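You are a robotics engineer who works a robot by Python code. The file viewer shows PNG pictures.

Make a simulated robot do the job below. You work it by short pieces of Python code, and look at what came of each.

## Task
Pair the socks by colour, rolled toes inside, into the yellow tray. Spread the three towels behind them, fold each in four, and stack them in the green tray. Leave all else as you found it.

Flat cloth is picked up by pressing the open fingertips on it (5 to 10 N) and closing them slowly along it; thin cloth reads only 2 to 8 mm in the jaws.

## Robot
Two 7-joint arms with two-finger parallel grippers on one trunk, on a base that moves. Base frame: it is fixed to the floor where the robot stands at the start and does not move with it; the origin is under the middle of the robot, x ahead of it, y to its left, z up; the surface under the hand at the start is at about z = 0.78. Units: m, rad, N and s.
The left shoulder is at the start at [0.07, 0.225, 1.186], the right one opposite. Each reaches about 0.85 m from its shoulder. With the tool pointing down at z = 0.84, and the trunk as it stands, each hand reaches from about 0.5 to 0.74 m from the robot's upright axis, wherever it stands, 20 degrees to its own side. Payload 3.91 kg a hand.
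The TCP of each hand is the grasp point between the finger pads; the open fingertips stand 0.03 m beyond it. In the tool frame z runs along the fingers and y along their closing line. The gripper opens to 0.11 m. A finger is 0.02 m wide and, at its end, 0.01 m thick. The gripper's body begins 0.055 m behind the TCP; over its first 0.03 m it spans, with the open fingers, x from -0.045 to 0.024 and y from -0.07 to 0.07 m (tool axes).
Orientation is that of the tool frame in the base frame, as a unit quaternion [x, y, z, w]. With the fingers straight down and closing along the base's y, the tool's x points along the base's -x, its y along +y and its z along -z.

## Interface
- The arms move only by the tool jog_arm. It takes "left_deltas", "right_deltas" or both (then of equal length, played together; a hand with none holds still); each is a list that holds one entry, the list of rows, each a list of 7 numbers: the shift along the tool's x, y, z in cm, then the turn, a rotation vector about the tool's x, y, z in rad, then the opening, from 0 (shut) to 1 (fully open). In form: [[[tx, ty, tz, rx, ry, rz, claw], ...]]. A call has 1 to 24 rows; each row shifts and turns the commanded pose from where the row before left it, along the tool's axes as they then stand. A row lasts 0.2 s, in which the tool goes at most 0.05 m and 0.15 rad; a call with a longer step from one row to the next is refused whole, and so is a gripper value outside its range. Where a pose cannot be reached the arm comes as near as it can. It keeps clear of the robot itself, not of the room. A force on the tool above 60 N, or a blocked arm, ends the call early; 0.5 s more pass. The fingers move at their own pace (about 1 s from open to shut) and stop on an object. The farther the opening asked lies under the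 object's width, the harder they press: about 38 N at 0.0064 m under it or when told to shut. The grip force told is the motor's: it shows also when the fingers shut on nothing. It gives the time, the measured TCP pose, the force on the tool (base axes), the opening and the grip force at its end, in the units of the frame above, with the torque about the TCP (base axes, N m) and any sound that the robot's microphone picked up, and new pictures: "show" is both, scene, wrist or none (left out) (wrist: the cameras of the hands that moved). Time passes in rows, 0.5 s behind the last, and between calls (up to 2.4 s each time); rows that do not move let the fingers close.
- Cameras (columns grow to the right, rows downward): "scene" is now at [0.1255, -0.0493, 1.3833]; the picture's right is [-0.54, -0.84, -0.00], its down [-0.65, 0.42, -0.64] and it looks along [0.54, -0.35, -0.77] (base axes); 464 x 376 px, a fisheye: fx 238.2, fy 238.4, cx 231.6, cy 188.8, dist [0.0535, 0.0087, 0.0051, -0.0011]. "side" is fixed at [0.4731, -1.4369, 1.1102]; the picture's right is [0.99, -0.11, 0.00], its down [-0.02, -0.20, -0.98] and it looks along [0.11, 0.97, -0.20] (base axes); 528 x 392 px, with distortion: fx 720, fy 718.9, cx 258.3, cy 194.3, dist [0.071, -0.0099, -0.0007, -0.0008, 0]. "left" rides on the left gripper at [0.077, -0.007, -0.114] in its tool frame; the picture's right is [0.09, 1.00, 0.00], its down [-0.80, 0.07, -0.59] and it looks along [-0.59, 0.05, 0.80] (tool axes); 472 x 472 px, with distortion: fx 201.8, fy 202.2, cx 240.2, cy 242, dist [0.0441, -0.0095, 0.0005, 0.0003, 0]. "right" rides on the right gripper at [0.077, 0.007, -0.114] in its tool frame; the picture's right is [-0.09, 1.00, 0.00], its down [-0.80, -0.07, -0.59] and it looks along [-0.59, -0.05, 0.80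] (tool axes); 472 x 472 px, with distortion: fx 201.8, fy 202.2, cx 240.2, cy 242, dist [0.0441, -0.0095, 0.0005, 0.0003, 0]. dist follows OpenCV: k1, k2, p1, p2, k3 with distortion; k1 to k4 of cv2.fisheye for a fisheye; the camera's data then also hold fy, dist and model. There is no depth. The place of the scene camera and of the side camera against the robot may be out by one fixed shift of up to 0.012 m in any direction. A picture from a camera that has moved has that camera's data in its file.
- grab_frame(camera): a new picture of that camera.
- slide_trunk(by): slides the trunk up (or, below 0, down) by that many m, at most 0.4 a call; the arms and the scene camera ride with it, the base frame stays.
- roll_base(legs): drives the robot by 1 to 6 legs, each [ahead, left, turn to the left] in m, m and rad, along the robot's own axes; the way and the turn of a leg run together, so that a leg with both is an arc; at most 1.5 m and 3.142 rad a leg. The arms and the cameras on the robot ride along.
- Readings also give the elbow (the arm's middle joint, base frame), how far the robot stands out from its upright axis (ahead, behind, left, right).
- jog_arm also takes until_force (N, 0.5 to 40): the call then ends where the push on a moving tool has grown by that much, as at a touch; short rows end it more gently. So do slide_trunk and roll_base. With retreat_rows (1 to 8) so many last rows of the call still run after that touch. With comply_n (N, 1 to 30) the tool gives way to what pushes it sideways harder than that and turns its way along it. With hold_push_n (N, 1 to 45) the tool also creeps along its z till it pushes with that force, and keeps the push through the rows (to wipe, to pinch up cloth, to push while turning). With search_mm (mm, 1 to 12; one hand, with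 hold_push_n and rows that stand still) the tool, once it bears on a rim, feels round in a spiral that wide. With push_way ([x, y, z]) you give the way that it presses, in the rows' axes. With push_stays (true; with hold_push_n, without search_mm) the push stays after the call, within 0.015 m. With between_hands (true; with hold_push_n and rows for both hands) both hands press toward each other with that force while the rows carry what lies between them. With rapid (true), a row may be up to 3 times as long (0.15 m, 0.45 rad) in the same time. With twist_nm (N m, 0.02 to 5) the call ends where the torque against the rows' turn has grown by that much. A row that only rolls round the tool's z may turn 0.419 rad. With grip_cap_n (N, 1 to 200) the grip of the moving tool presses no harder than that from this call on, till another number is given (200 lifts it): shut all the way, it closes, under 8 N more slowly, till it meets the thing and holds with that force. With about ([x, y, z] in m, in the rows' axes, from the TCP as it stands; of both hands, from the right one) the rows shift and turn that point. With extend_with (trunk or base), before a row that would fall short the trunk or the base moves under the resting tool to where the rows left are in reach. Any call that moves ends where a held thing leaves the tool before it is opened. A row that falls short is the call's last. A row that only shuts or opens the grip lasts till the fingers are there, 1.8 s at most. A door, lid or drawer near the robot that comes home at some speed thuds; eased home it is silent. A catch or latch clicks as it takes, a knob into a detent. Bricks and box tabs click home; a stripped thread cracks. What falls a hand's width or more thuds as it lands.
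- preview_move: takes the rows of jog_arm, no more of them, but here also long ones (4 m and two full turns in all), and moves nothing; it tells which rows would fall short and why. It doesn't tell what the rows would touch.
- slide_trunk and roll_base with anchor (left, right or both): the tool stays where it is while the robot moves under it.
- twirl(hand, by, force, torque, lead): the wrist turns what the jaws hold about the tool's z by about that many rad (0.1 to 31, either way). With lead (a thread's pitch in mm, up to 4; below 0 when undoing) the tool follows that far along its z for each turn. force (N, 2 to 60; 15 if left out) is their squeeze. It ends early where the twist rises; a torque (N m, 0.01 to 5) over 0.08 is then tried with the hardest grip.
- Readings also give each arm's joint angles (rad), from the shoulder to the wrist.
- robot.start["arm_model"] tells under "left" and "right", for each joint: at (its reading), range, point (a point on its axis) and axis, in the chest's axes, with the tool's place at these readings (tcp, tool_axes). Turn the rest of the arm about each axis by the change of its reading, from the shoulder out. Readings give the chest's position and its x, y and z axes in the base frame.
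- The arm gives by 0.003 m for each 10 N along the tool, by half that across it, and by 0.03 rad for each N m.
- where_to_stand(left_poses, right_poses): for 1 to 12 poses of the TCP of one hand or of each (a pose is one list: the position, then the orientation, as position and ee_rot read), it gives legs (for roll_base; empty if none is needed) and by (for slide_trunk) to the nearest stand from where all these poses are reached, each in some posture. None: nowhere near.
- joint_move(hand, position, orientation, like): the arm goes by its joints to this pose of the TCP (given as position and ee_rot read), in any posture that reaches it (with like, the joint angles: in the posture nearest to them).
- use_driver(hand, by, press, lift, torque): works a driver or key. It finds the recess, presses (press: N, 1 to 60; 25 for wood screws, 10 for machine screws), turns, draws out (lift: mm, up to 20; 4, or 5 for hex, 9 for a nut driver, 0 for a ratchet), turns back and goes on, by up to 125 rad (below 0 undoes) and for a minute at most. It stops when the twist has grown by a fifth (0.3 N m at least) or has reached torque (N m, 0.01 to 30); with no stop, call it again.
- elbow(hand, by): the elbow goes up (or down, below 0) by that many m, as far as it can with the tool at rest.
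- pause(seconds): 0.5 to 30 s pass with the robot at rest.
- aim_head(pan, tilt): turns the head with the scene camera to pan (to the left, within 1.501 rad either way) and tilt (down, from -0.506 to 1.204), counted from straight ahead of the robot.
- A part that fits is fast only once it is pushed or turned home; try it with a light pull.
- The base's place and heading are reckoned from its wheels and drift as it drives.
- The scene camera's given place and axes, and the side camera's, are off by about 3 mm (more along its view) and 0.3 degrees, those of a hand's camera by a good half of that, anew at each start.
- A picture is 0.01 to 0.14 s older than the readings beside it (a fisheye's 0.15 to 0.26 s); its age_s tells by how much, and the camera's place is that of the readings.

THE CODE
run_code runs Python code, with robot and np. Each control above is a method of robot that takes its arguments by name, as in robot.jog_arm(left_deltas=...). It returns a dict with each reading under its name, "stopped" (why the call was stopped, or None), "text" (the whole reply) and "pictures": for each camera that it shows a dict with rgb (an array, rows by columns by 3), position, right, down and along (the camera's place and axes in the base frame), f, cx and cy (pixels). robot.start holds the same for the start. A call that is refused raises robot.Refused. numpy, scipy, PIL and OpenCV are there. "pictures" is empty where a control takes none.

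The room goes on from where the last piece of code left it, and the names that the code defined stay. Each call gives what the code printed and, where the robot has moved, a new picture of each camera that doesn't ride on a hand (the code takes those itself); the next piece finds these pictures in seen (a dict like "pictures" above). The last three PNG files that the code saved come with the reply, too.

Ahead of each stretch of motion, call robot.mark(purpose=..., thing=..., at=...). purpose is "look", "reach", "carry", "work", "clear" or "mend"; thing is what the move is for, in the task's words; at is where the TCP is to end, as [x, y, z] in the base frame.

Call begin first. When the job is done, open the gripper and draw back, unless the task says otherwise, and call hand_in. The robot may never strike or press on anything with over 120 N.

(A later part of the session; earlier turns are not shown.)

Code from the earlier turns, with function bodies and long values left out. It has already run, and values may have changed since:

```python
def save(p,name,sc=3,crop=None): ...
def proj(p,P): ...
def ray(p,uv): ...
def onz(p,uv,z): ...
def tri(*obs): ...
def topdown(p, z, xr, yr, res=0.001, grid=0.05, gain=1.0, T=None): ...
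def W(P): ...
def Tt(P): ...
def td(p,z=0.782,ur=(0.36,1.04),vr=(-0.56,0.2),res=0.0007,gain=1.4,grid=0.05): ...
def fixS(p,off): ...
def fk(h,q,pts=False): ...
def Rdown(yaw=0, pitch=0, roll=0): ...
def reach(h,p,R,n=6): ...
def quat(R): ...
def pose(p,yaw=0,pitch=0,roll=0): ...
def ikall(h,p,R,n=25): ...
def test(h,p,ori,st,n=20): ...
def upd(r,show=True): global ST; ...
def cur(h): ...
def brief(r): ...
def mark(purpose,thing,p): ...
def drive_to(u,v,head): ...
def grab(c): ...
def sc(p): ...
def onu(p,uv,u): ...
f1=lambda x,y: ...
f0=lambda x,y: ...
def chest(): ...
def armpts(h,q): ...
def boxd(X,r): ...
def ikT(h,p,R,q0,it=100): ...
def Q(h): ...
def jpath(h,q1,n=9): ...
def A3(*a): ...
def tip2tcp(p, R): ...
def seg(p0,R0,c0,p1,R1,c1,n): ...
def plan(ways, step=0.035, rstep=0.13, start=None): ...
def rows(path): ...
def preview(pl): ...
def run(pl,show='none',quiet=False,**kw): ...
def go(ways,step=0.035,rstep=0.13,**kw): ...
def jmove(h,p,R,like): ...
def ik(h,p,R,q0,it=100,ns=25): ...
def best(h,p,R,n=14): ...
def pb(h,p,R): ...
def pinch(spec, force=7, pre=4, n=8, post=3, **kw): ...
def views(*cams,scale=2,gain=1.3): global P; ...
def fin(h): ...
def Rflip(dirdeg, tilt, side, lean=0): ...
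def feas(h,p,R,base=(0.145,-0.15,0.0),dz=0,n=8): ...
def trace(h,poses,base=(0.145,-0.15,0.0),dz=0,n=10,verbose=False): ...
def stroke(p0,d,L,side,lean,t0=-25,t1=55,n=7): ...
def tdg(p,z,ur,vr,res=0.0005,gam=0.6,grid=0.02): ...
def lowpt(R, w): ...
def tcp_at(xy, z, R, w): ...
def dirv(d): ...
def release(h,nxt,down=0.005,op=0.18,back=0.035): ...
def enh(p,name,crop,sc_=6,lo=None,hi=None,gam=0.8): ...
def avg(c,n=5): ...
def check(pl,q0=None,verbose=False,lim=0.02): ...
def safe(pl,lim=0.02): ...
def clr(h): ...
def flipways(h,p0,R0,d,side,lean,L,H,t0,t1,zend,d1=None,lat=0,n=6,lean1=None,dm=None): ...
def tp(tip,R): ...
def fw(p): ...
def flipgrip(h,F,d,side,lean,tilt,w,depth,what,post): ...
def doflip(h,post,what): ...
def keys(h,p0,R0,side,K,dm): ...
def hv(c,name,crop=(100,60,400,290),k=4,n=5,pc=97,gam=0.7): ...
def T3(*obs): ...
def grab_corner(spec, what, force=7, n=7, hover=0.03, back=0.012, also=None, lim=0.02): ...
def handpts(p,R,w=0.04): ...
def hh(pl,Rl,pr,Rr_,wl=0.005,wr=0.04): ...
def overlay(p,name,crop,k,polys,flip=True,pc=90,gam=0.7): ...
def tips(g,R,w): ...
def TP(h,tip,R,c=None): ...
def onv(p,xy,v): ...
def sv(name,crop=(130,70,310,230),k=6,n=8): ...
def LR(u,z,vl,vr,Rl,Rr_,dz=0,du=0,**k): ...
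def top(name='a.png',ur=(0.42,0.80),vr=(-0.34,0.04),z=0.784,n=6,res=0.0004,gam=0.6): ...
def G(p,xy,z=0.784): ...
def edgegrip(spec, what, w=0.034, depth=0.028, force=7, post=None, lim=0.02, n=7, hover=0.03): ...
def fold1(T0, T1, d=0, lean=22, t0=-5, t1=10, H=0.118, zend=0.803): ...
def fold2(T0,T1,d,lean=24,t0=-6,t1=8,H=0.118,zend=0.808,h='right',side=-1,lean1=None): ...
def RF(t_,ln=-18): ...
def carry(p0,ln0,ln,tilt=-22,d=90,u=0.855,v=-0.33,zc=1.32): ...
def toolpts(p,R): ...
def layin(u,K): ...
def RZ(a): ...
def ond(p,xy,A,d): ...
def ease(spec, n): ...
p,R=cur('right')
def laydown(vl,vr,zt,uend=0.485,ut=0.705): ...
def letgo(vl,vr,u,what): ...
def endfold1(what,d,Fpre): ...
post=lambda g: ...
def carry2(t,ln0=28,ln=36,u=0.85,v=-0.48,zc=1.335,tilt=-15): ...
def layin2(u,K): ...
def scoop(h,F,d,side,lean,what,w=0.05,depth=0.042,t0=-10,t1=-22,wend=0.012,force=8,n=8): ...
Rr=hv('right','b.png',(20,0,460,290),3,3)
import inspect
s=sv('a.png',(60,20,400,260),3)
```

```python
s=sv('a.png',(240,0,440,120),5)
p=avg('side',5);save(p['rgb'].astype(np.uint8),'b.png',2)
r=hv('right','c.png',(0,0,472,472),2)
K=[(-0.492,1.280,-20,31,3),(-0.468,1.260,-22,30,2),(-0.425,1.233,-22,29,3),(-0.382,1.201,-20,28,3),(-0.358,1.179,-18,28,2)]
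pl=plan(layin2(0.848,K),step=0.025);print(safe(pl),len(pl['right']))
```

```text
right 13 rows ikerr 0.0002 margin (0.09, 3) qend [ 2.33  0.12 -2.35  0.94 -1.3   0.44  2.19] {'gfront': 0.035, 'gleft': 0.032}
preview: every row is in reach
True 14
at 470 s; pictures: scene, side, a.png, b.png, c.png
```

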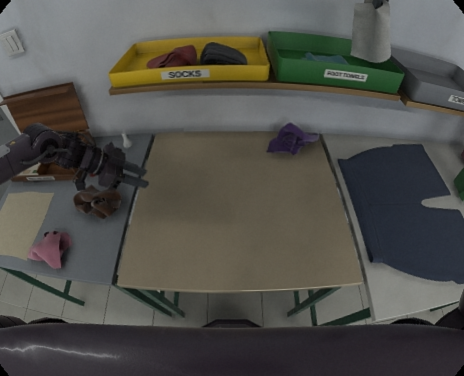

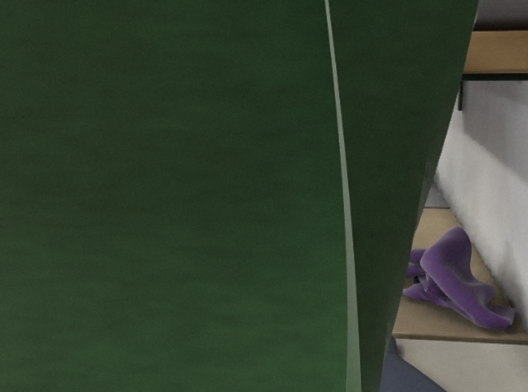

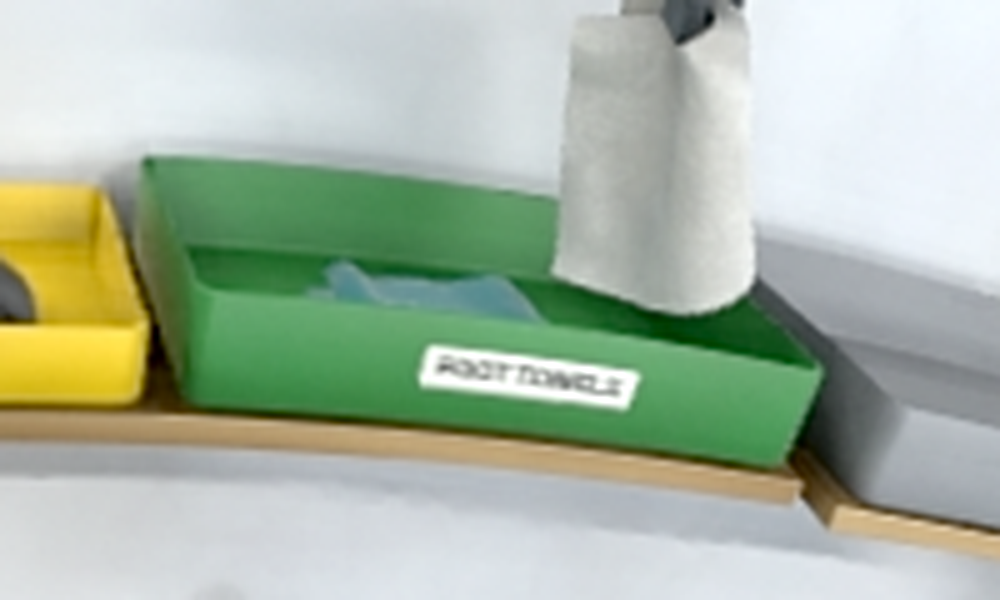

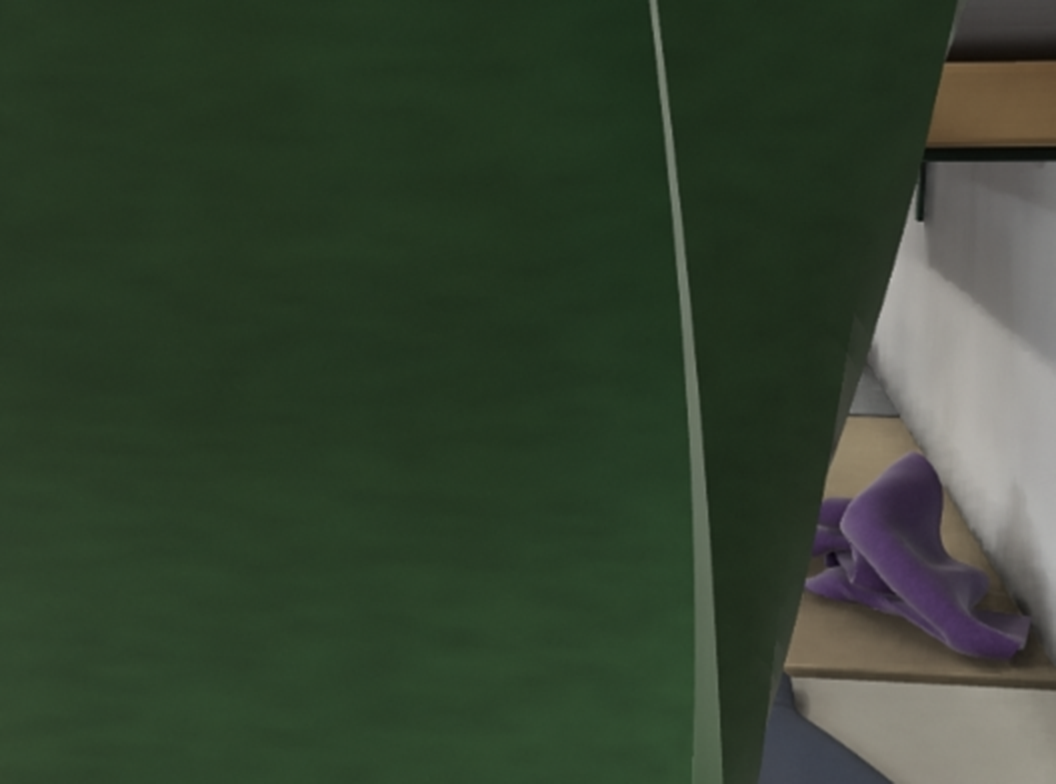

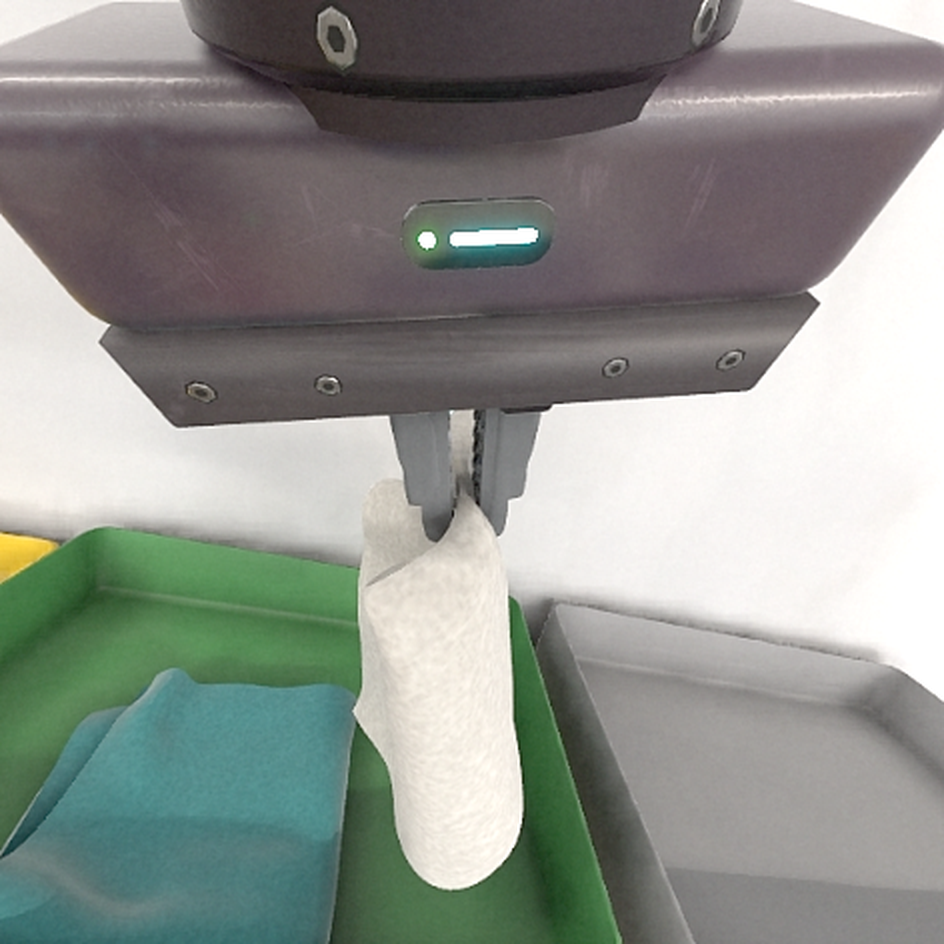

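```python
K=[(-0.498,1.283,-19,32,3),(-0.478,1.269,-21,31,2),(-0.448,1.251,-22,30,2),(-0.412,1.227,-22,29,2),(-0.380,1.201,-20,28,2),(-0.357,1.180,-18,28,3)]
pl=plan(layin2(0.848,K),step=0.025)
if safe(pl):
    mark('carry','white towel',pl['right'][-1][0]);run(pl)
s=sv('a.png',(240,0,440,120),5)
r=hv('right','c.png',(60,0,440,300),3)
```

```text
right 14 rows ikerr 0.0002 margin (0.09, 5) qend [ 2.32  0.12 -2.34  0.93 -1.31  0.43  2.18] {'gfront': 0.036, 'gleft': 0.032}
preview: every row is in reach
t 474.3 stopped None
  left [0.6734 0.1039 0.9082] z [ 0.22 -0.62 -0.75] y [ 0.94  0.34 -0.  ] F [-2.7  3.3 -0.8] w 0.0347 g 0.1 q [1.721, 1.215, -1.984, 1.717, -0.705, 0.469, 0.99] el [0.34 0.35 1.19]
  right [ 0.8328 -0.3478  1.2061] z [ 0.47 -0.27 -0.84] y [-0.01  0.95 -0.31] F [ 1.1 -0.4 -0.8] w 0.0077 g 25.5 q [2.321, 0.134, -2.285, 0.944, -1.349, 0.386, 2.162] el [ 0.44 -0.4   1.38]
   ["right joints allow a turn about the tool's z of: [0.873, -5.236]"]
at 474 s; pictures: scene, side, a.png, c.png
```

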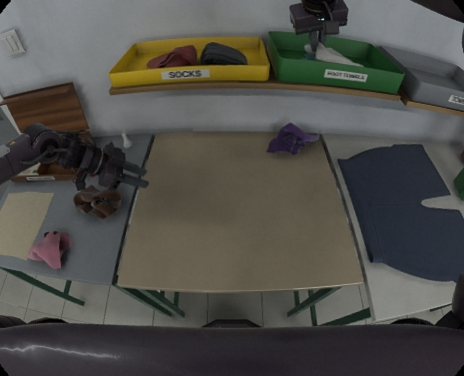

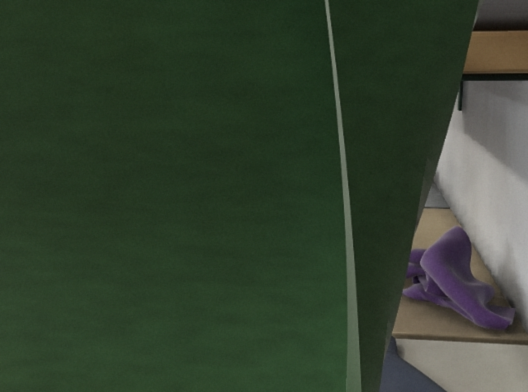

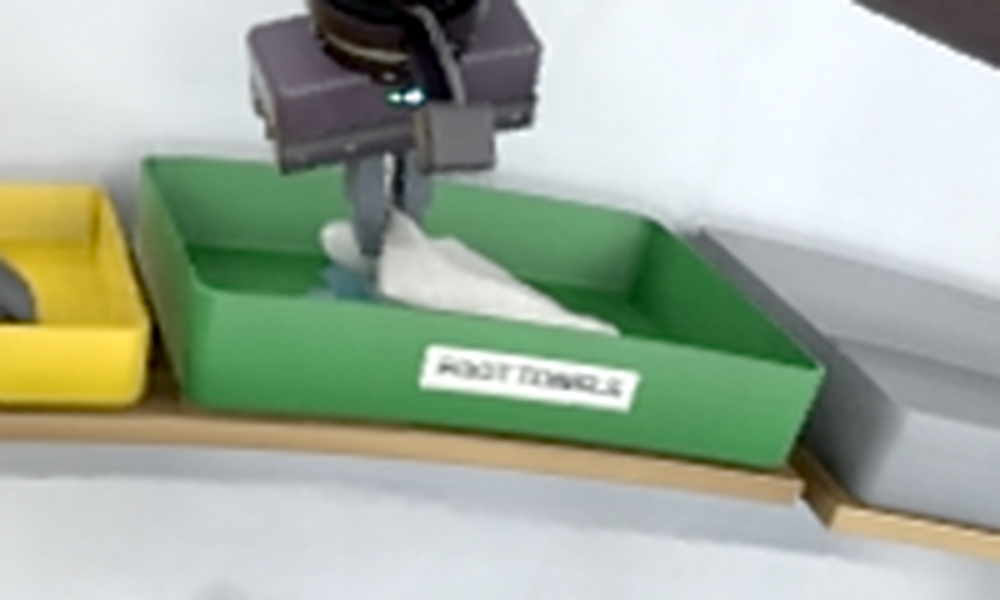

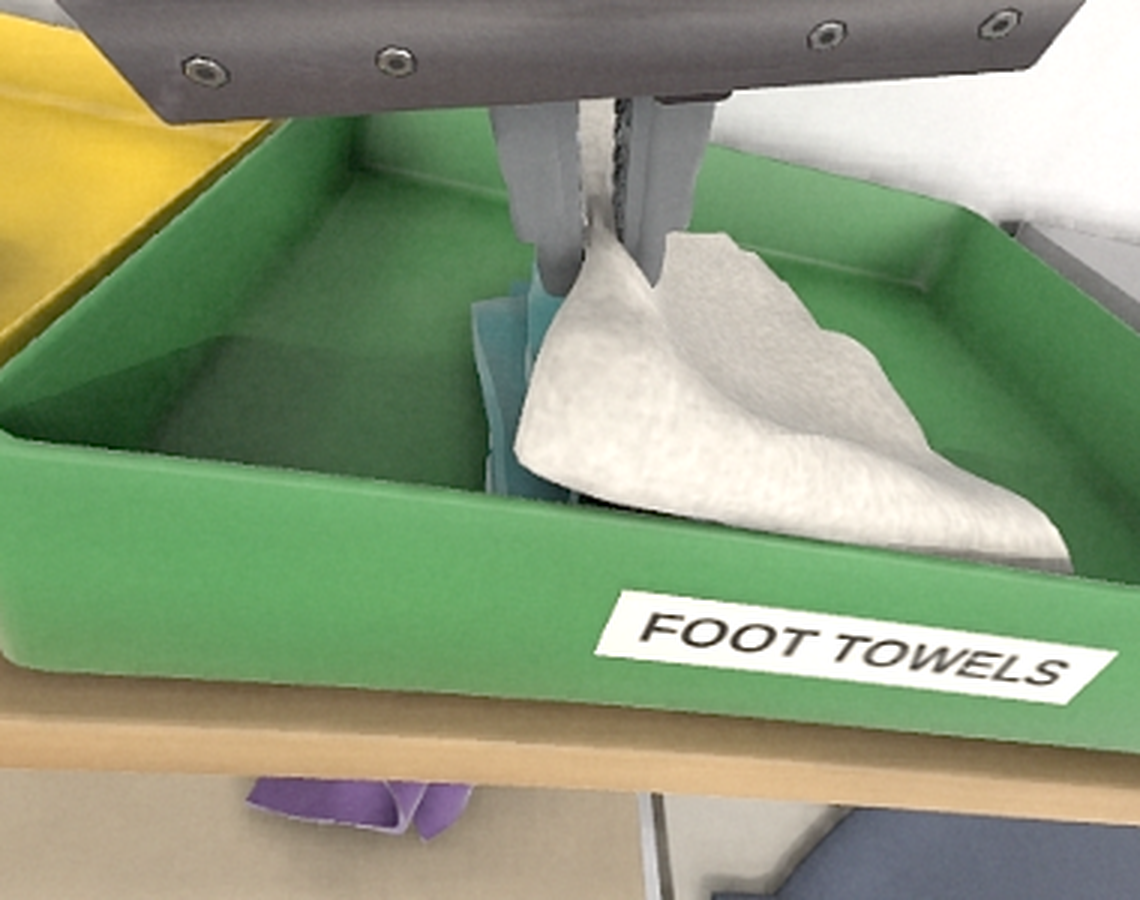

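```python
print(T3((s,(616,332)),(r,(1068,560))))
print(T3((s,(381,288)),(r,(517,455))))
print(T3((s,(440,240)),(r,(725,237))))
for xy in [(475,303),(488,480),(512,285)]: print(G(r,xy,1.14))
for xy in [(750,252),(820,330),(860,340),(930,448),(1030,500)]: print(xy,G(r,xy,1.16),G(r,xy,1.145))
r2=hv('right','b.png',(60,100,360,280),4,pc=99.5,gam=1.6)
```

```text
(array([ 0.7867, -0.4593,  1.1726]), array([0.0023, 0.0023]))
(array([ 0.7828, -0.3382,  1.1821]), array([0.0002, 0.0002]))
(array([ 0.8954, -0.4088,  1.1713]), array([0.0025, 0.0025]))
[ 0.8741 -0.3292  1.14  ]
[ 0.8109 -0.3396  1.14  ]
[ 0.8874 -0.3406  1.14  ]
(750, 252) [ 0.9104 -0.4309  1.16  ] [ 0.9386 -0.4461  1.145 ]
(820, 330) [ 0.8668 -0.4421  1.16  ] [ 0.8889 -0.4589  1.145 ]
(860, 340) [ 0.8657 -0.4564  1.16  ] [ 0.8875 -0.4752  1.145 ]
(930, 448) [ 0.8226 -0.4548  1.16  ] [ 0.8384 -0.4734  1.145 ]
(1030, 500) [ 0.8108 -0.4761  1.16  ] [ 0.8249 -0.4976  1.145 ]
at 474 s; pictures: b.png
```

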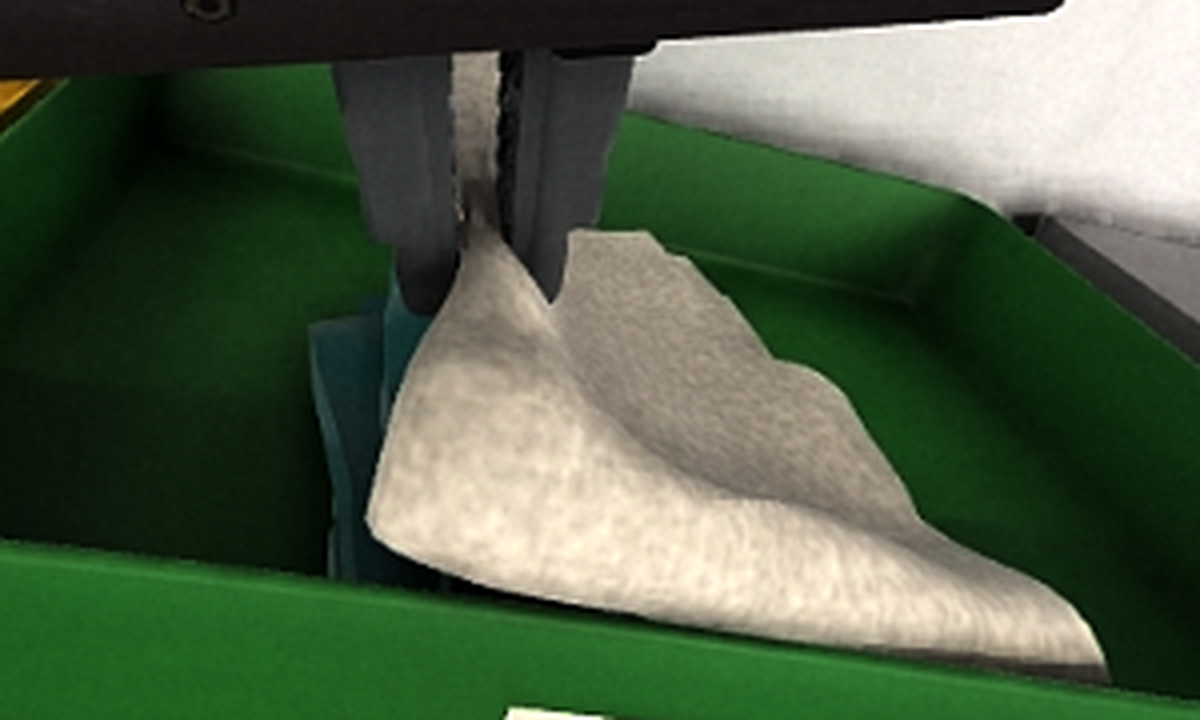

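```python
s=avg('scene',16)
a=s['rgb'][35:80,295:380]
save((np.clip(a/np.percentile(a,99.7),0,1)**1.5*255).astype(np.uint8),'a.png',13)
r2=hv('right','b.png',(70,100,230,240),7,n=12,pc=99.5,gam=2.2)
tdg(r2,1.16,(0.75,0.97),(-0.56,-0.28),0.0003,0.9).save('c.png')
```

```text
at 474 s; pictures: a.png, b.png, c.png
```

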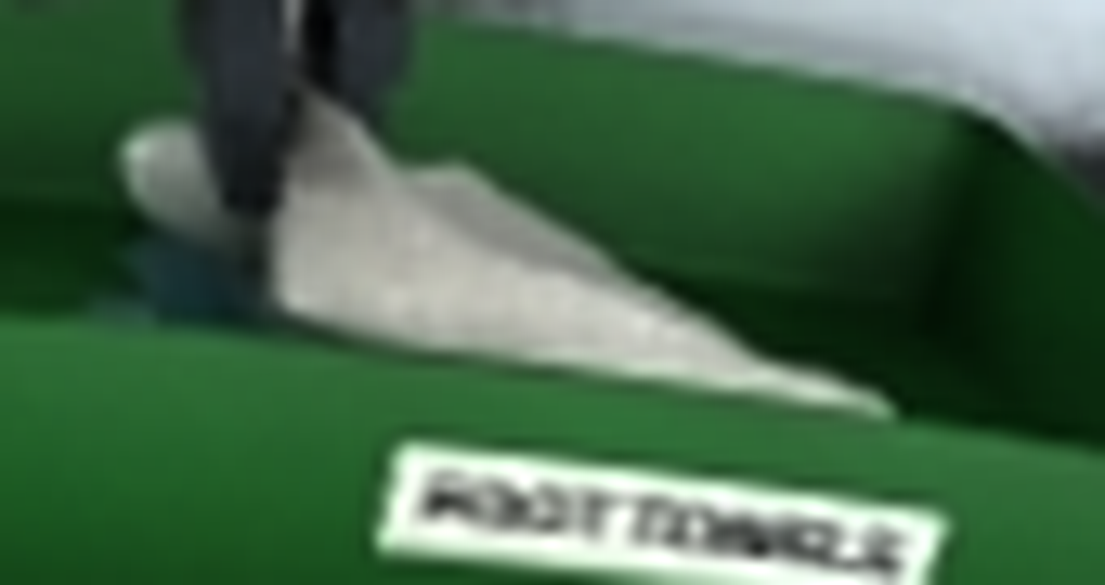

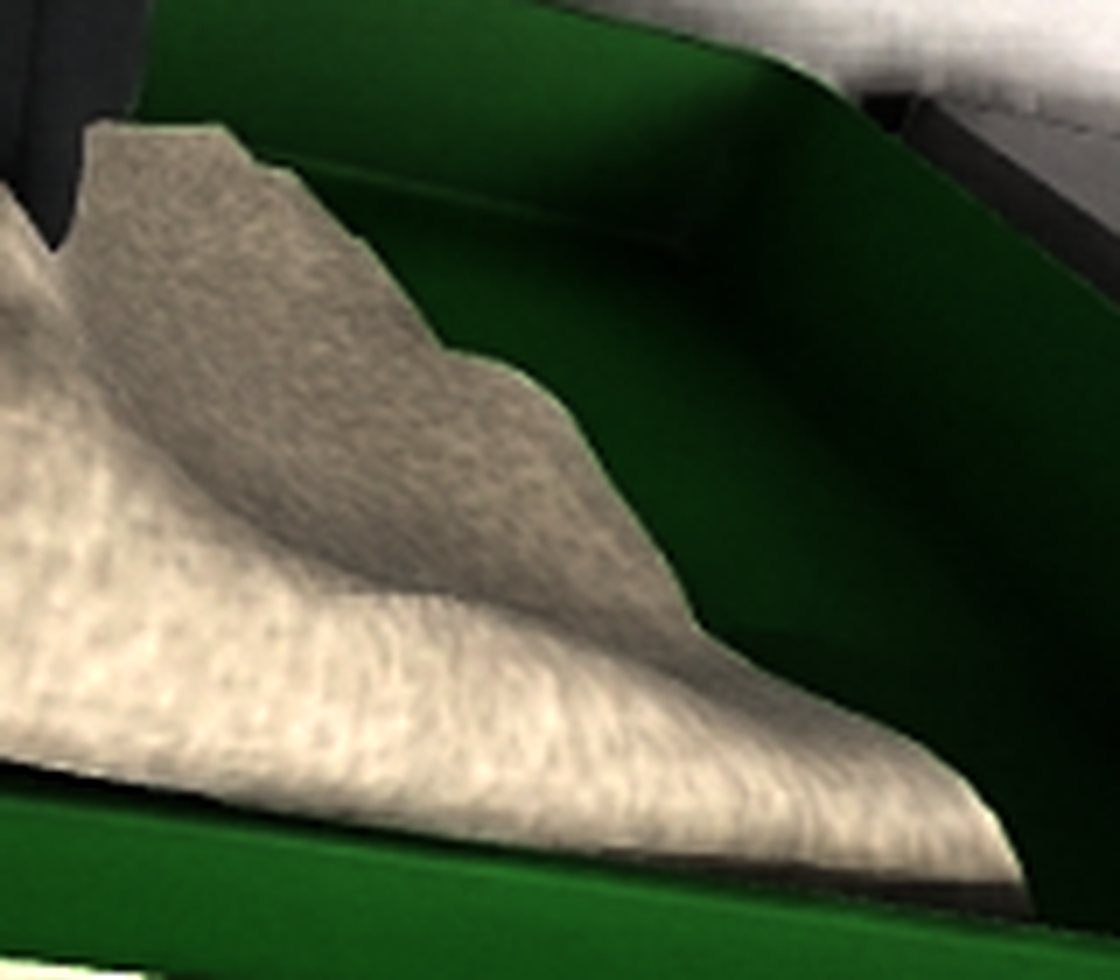

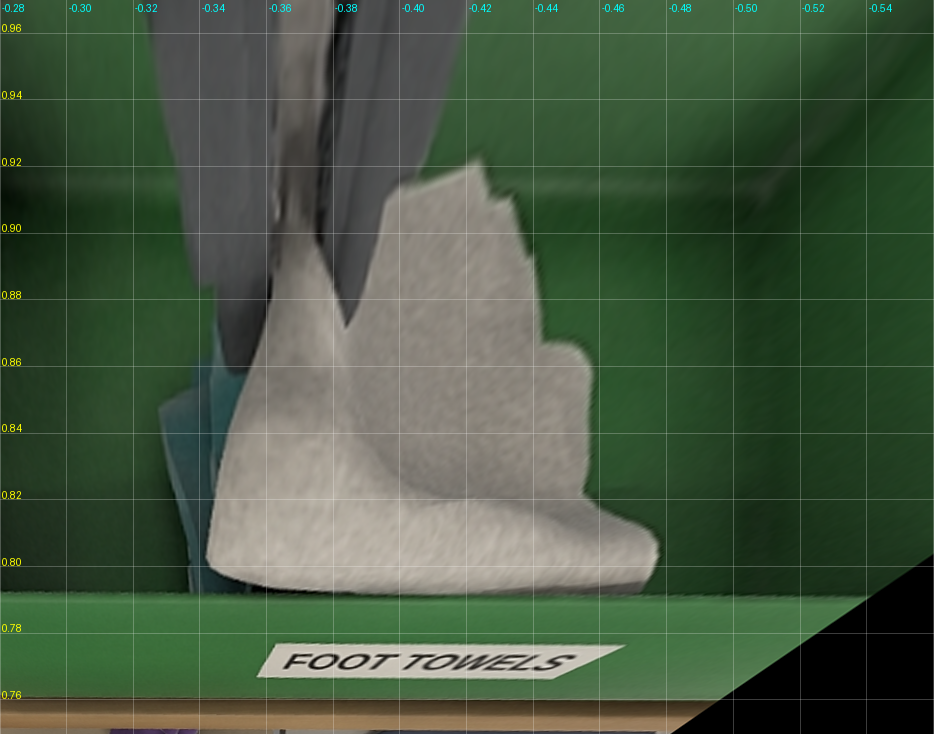

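```python
pl=plan([{**TP('right',(0.844,-0.335,1.178),Rflip(-90,-10,1,24)),'n':4}],step=0.025)
if safe(pl):
    mark('carry','white towel',pl['right'][-1][0]);run(pl)
s=sv('a.png',(270,10,400,100),8)
r=hv('right','b.png',(60,100,360,300),4,pc=99.5,gam=1.6)
tdg(r,1.16,(0.75,0.97),(-0.56,-0.28),0.0003,0.9).save('c.png')
```

```text
right 4 rows ikerr 0.0001 margin (0.16, 5) qend [ 2.31  0.08 -2.39  0.84 -1.29  0.64  2.2 ] {'gfront': 0.039, 'gleft': 0.035}
preview: every row is in reach
t 475.6 stopped None
  left [0.6733 0.104  0.9081] z [ 0.22 -0.63 -0.75] y [ 0.94  0.34 -0.01] F [-2.6  2.5 -0.4] w 0.0347 g 0.0 q [1.721, 1.215, -1.984, 1.717, -0.705, 0.469, 0.99] el [0.34 0.35 1.19]
  right [ 0.832  -0.3302  1.2052] z [ 0.41 -0.16 -0.9 ] y [ 0.    0.98 -0.18] F [-0.3 -1.1 -1. ] w 0.0077 g 25.6 q [2.276, 0.094, -2.26, 0.791, -1.393, 0.527, 2.136] el [ 0.45 -0.38  1.37]
   ["right joints allow a turn about the tool's z of: [0.873, -5.236]"]
at 476 s; pictures: scene, side, a.png, b.png, c.png
```

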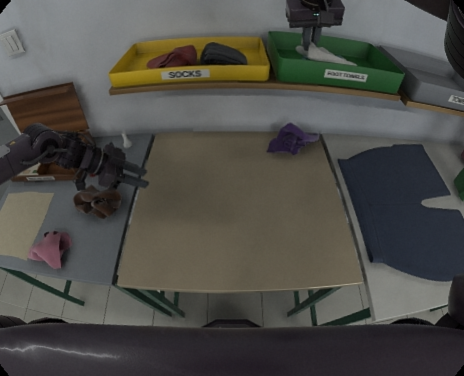

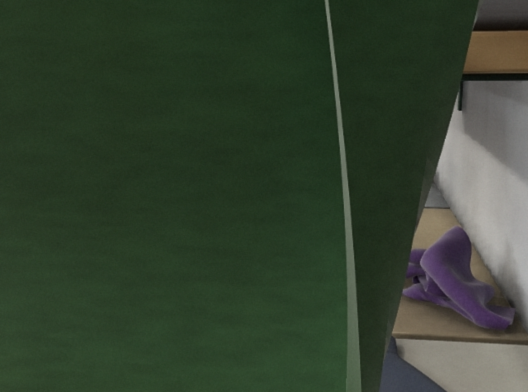

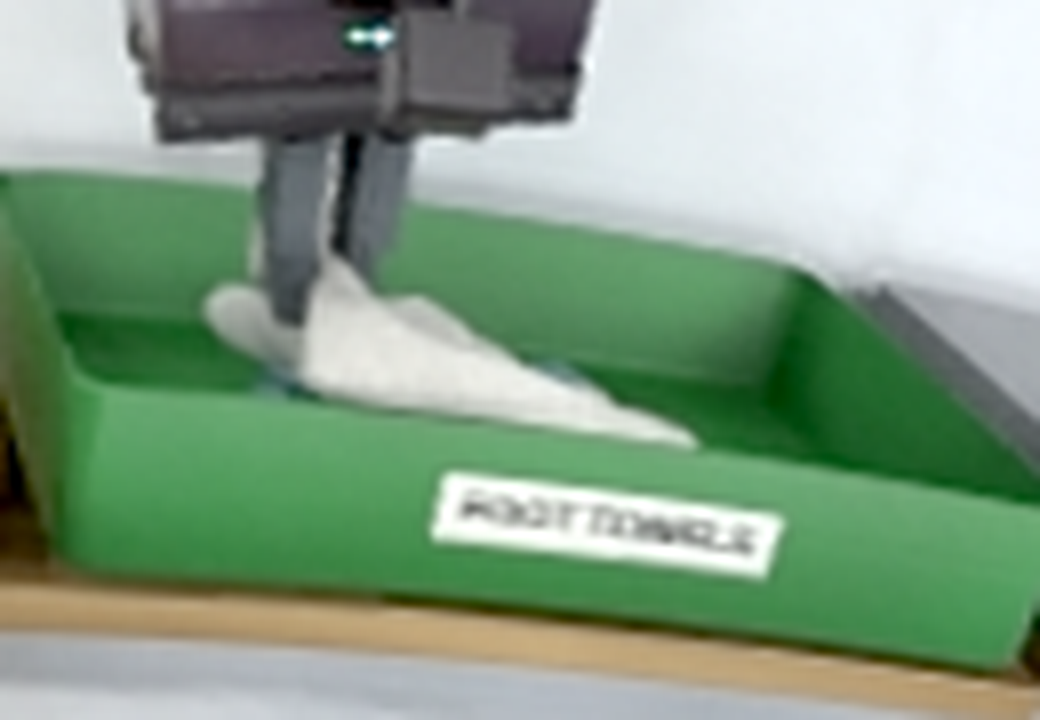

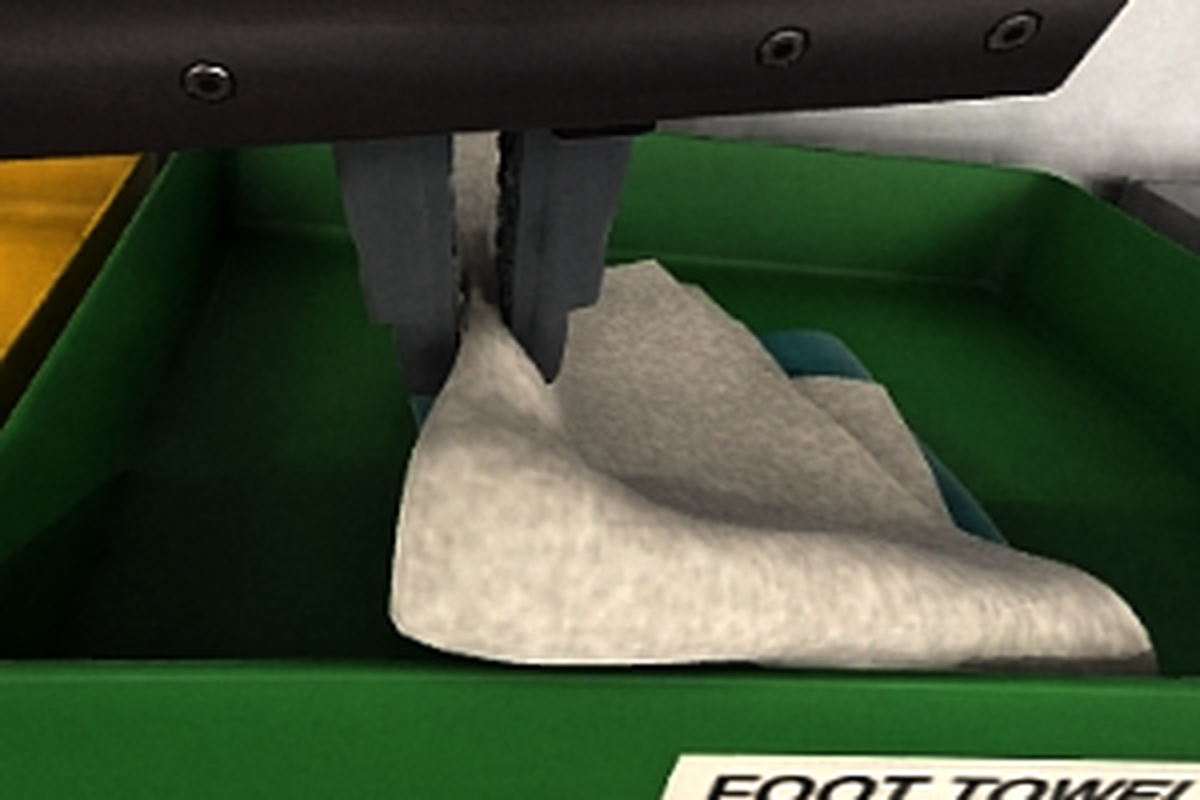

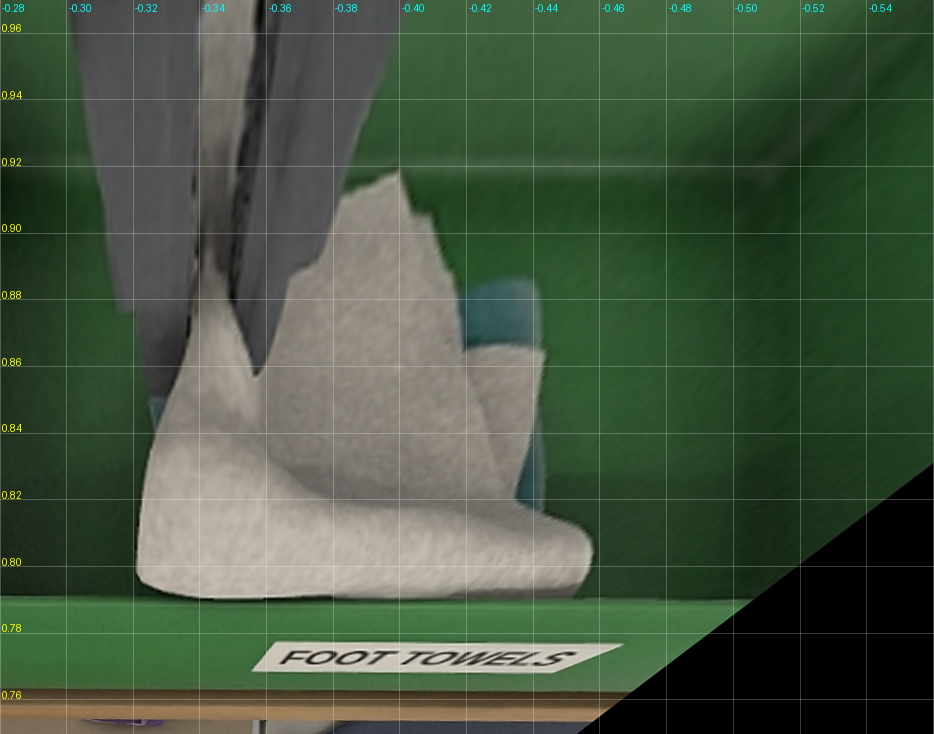

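```python
print('top corner',T3((s,(422,297)),(r,(655,262))))
print('two hand views',T3((r2,((430-70*0)/1*0+222,127)),(r,(655,262))))
print('2nd',T3((r2,(293,170)),(r,(697,285))))
print('3rd',T3((r2,(362,238)),(r,(742,322))))
print('teal',T3((s,(555,362)),(r,(825,333))))
print('low corner',G(r,(886,385),1.15),G(r,(886,385),1.155))
for u in (0.86,0.88,0.90,0.92): print(u,Tt(ond(s,s['px'](205,310),u)) if False else '')
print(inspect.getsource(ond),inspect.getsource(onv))
```

```text
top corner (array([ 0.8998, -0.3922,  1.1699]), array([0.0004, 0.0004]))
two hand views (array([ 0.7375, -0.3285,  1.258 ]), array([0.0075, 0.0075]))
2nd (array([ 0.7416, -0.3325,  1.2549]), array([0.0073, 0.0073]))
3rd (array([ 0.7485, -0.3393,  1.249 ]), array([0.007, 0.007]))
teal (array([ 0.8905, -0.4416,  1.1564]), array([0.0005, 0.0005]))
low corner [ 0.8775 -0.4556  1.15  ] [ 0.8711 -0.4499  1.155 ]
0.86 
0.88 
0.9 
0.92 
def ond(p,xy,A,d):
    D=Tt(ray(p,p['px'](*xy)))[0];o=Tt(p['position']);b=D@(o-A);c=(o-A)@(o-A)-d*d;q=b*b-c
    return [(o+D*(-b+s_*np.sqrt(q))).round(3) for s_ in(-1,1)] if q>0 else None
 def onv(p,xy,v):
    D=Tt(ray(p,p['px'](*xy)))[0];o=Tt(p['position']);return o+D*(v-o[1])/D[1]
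at 476 s; pictures: none, as the robot has not moved
```

```python
def onu(p,xy,u):
    D=Tt(ray(p,p['px'](*xy)))[0];o=Tt(p['position']);return (o+D*(u-o[0])/D[0]).round(4)
print(Tt(s['position']),Tt(r['position']))
for u in (0.86,0.88,0.90,0.92): print(u,onu(s,(205,310),u),onu(s,(255,250),u))
print(T3((s,(305,378)),(r,(395,620))))
s2=avg('scene',24)
a=s2['rgb'][28:70,290:350]
save((np.clip(a/np.percentile(a,99.7),0,1)**0.9*255).astype(np.uint8),'a.png',18)
r3=hv('right','b.png',(150,100,290,240),8,n=16,pc=99.5,gam=1.2)
```

```text
[ 0.27374015 -0.15114252  1.376     ] [ 0.71479494 -0.31140358  1.2767    ]
0.86 [ 0.86   -0.3087  1.1715] [ 0.86   -0.3213  1.1924]
0.88 [ 0.88   -0.3141  1.1645] [ 0.88   -0.3271  1.1862]
0.9 [ 0.9    -0.3194  1.1575] [ 0.9    -0.3329  1.1799]
0.92 [ 0.92   -0.3248  1.1506] [ 0.92   -0.3387  1.1736]
(array([ 0.783 , -0.3195,  1.181 ]), array([0.0003, 0.0003]))
at 476 s; pictures: a.png, b.png
```

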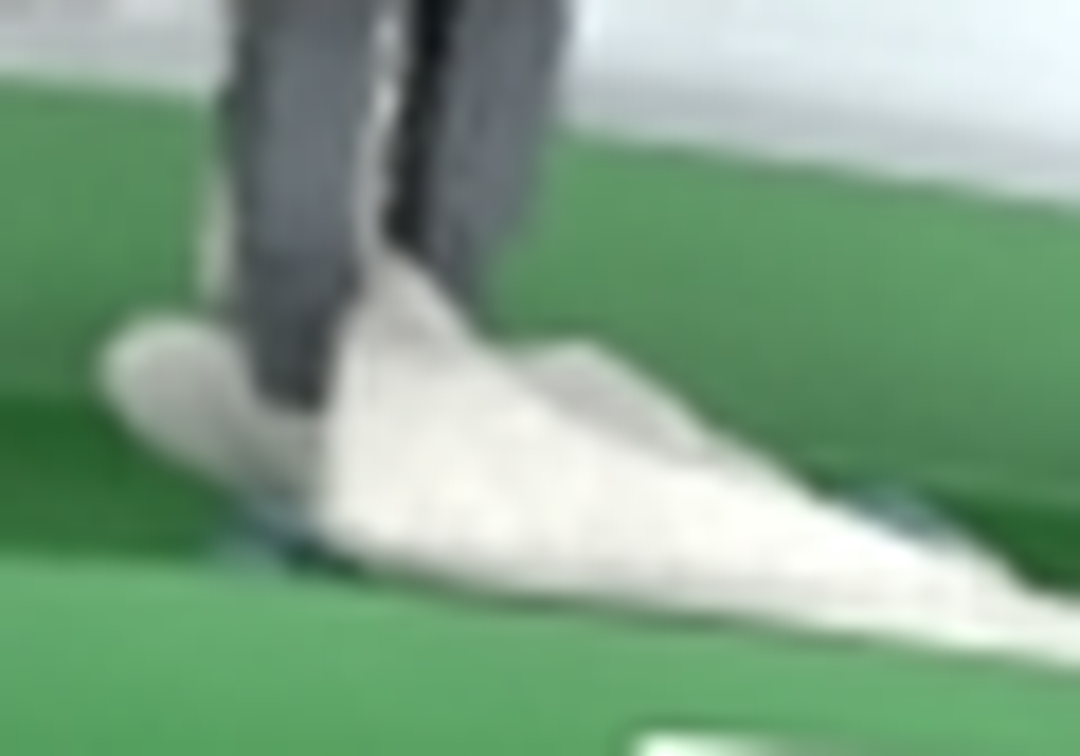

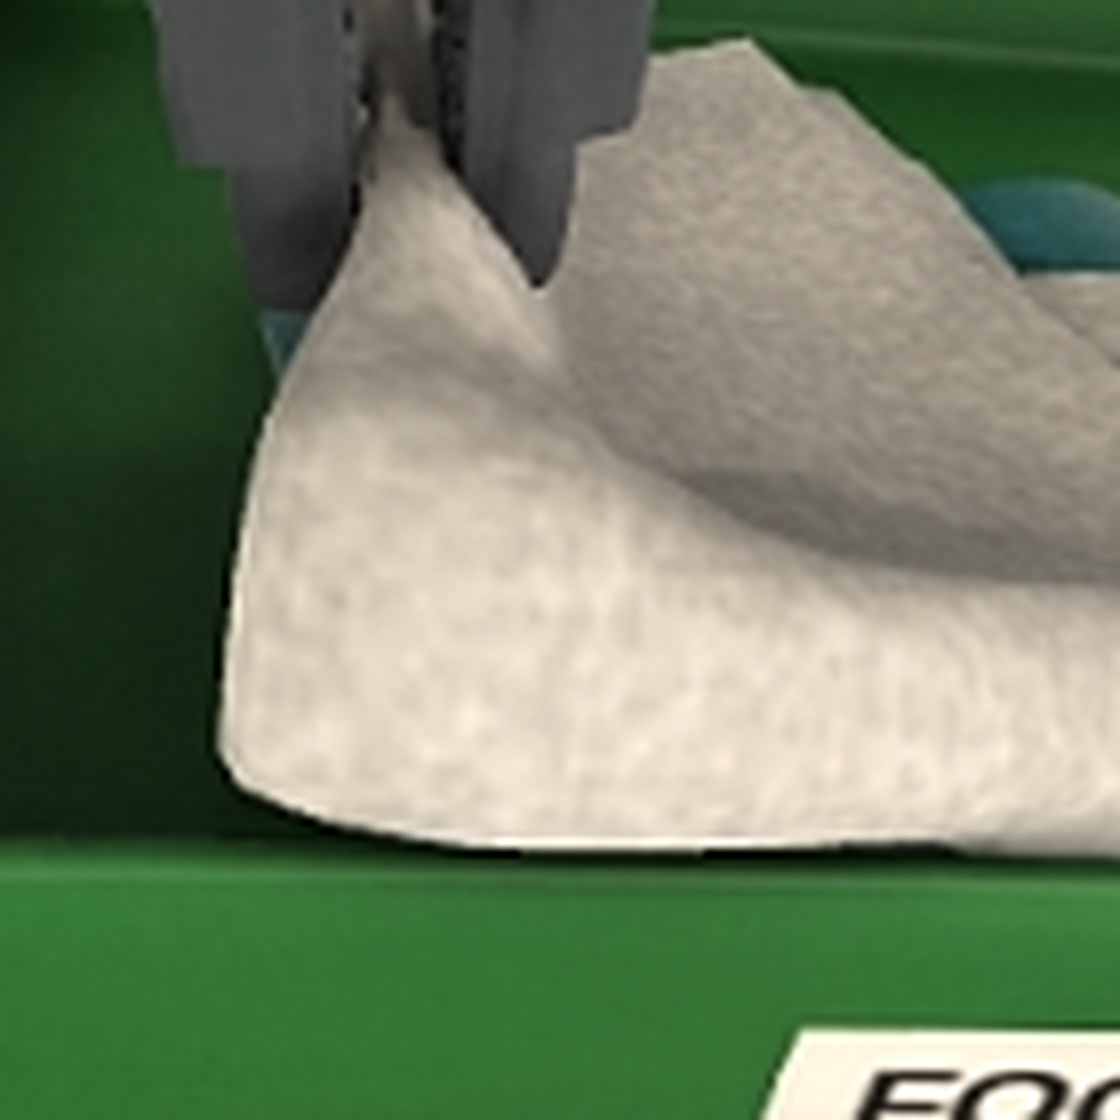

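```python
w=0.034/0.11
ways=[{**TP('right',(0.844,-0.335,1.176),Rflip(-90,-10,1,24),w),'n':3},{'right':(None,None,None),'n':1},
 {**TP('right',(0.838,-0.330,1.215),Rflip(-90,-10,1,24),w),'n':3},
 {**TP('right',(0.845,-0.37,1.25),Rflip(-90,-2,1,24),0.026/0.11),'n':2}]
pl=plan(ways,step=0.025)
if safe(pl):
    mark('clear','white towel',pl['right'][-1][0]);run(pl)
s=sv('a.png',(270,10,400,100),8)
r=hv('right','b.png',(100,60,360,260),4,pc=99.5,gam=1.4)
tdg(r,1.165,(0.75,0.97),(-0.54,-0.26),0.0003,0.9).save('c.png')
```

```text
right 10 rows ikerr 0.012 margin (0.03, 3) qend [ 2.32  0.04 -2.54  0.53 -1.37  0.95  1.98] {'gfront': 0.047, 'gleft': 0.042}
preview: right hand would fall short: row 10 (row 10: joint 3, 5 at its end (1 is at the shoulder); short by 0.014 m and 0.035 rad; the last pose is in reach with the trunk moved by 0.05 m; with extend_with the robot looks for a place from which the rows are in reach)
NOT RUN
at 476 s; pictures: scene, side, a.png, b.png, c.png
```

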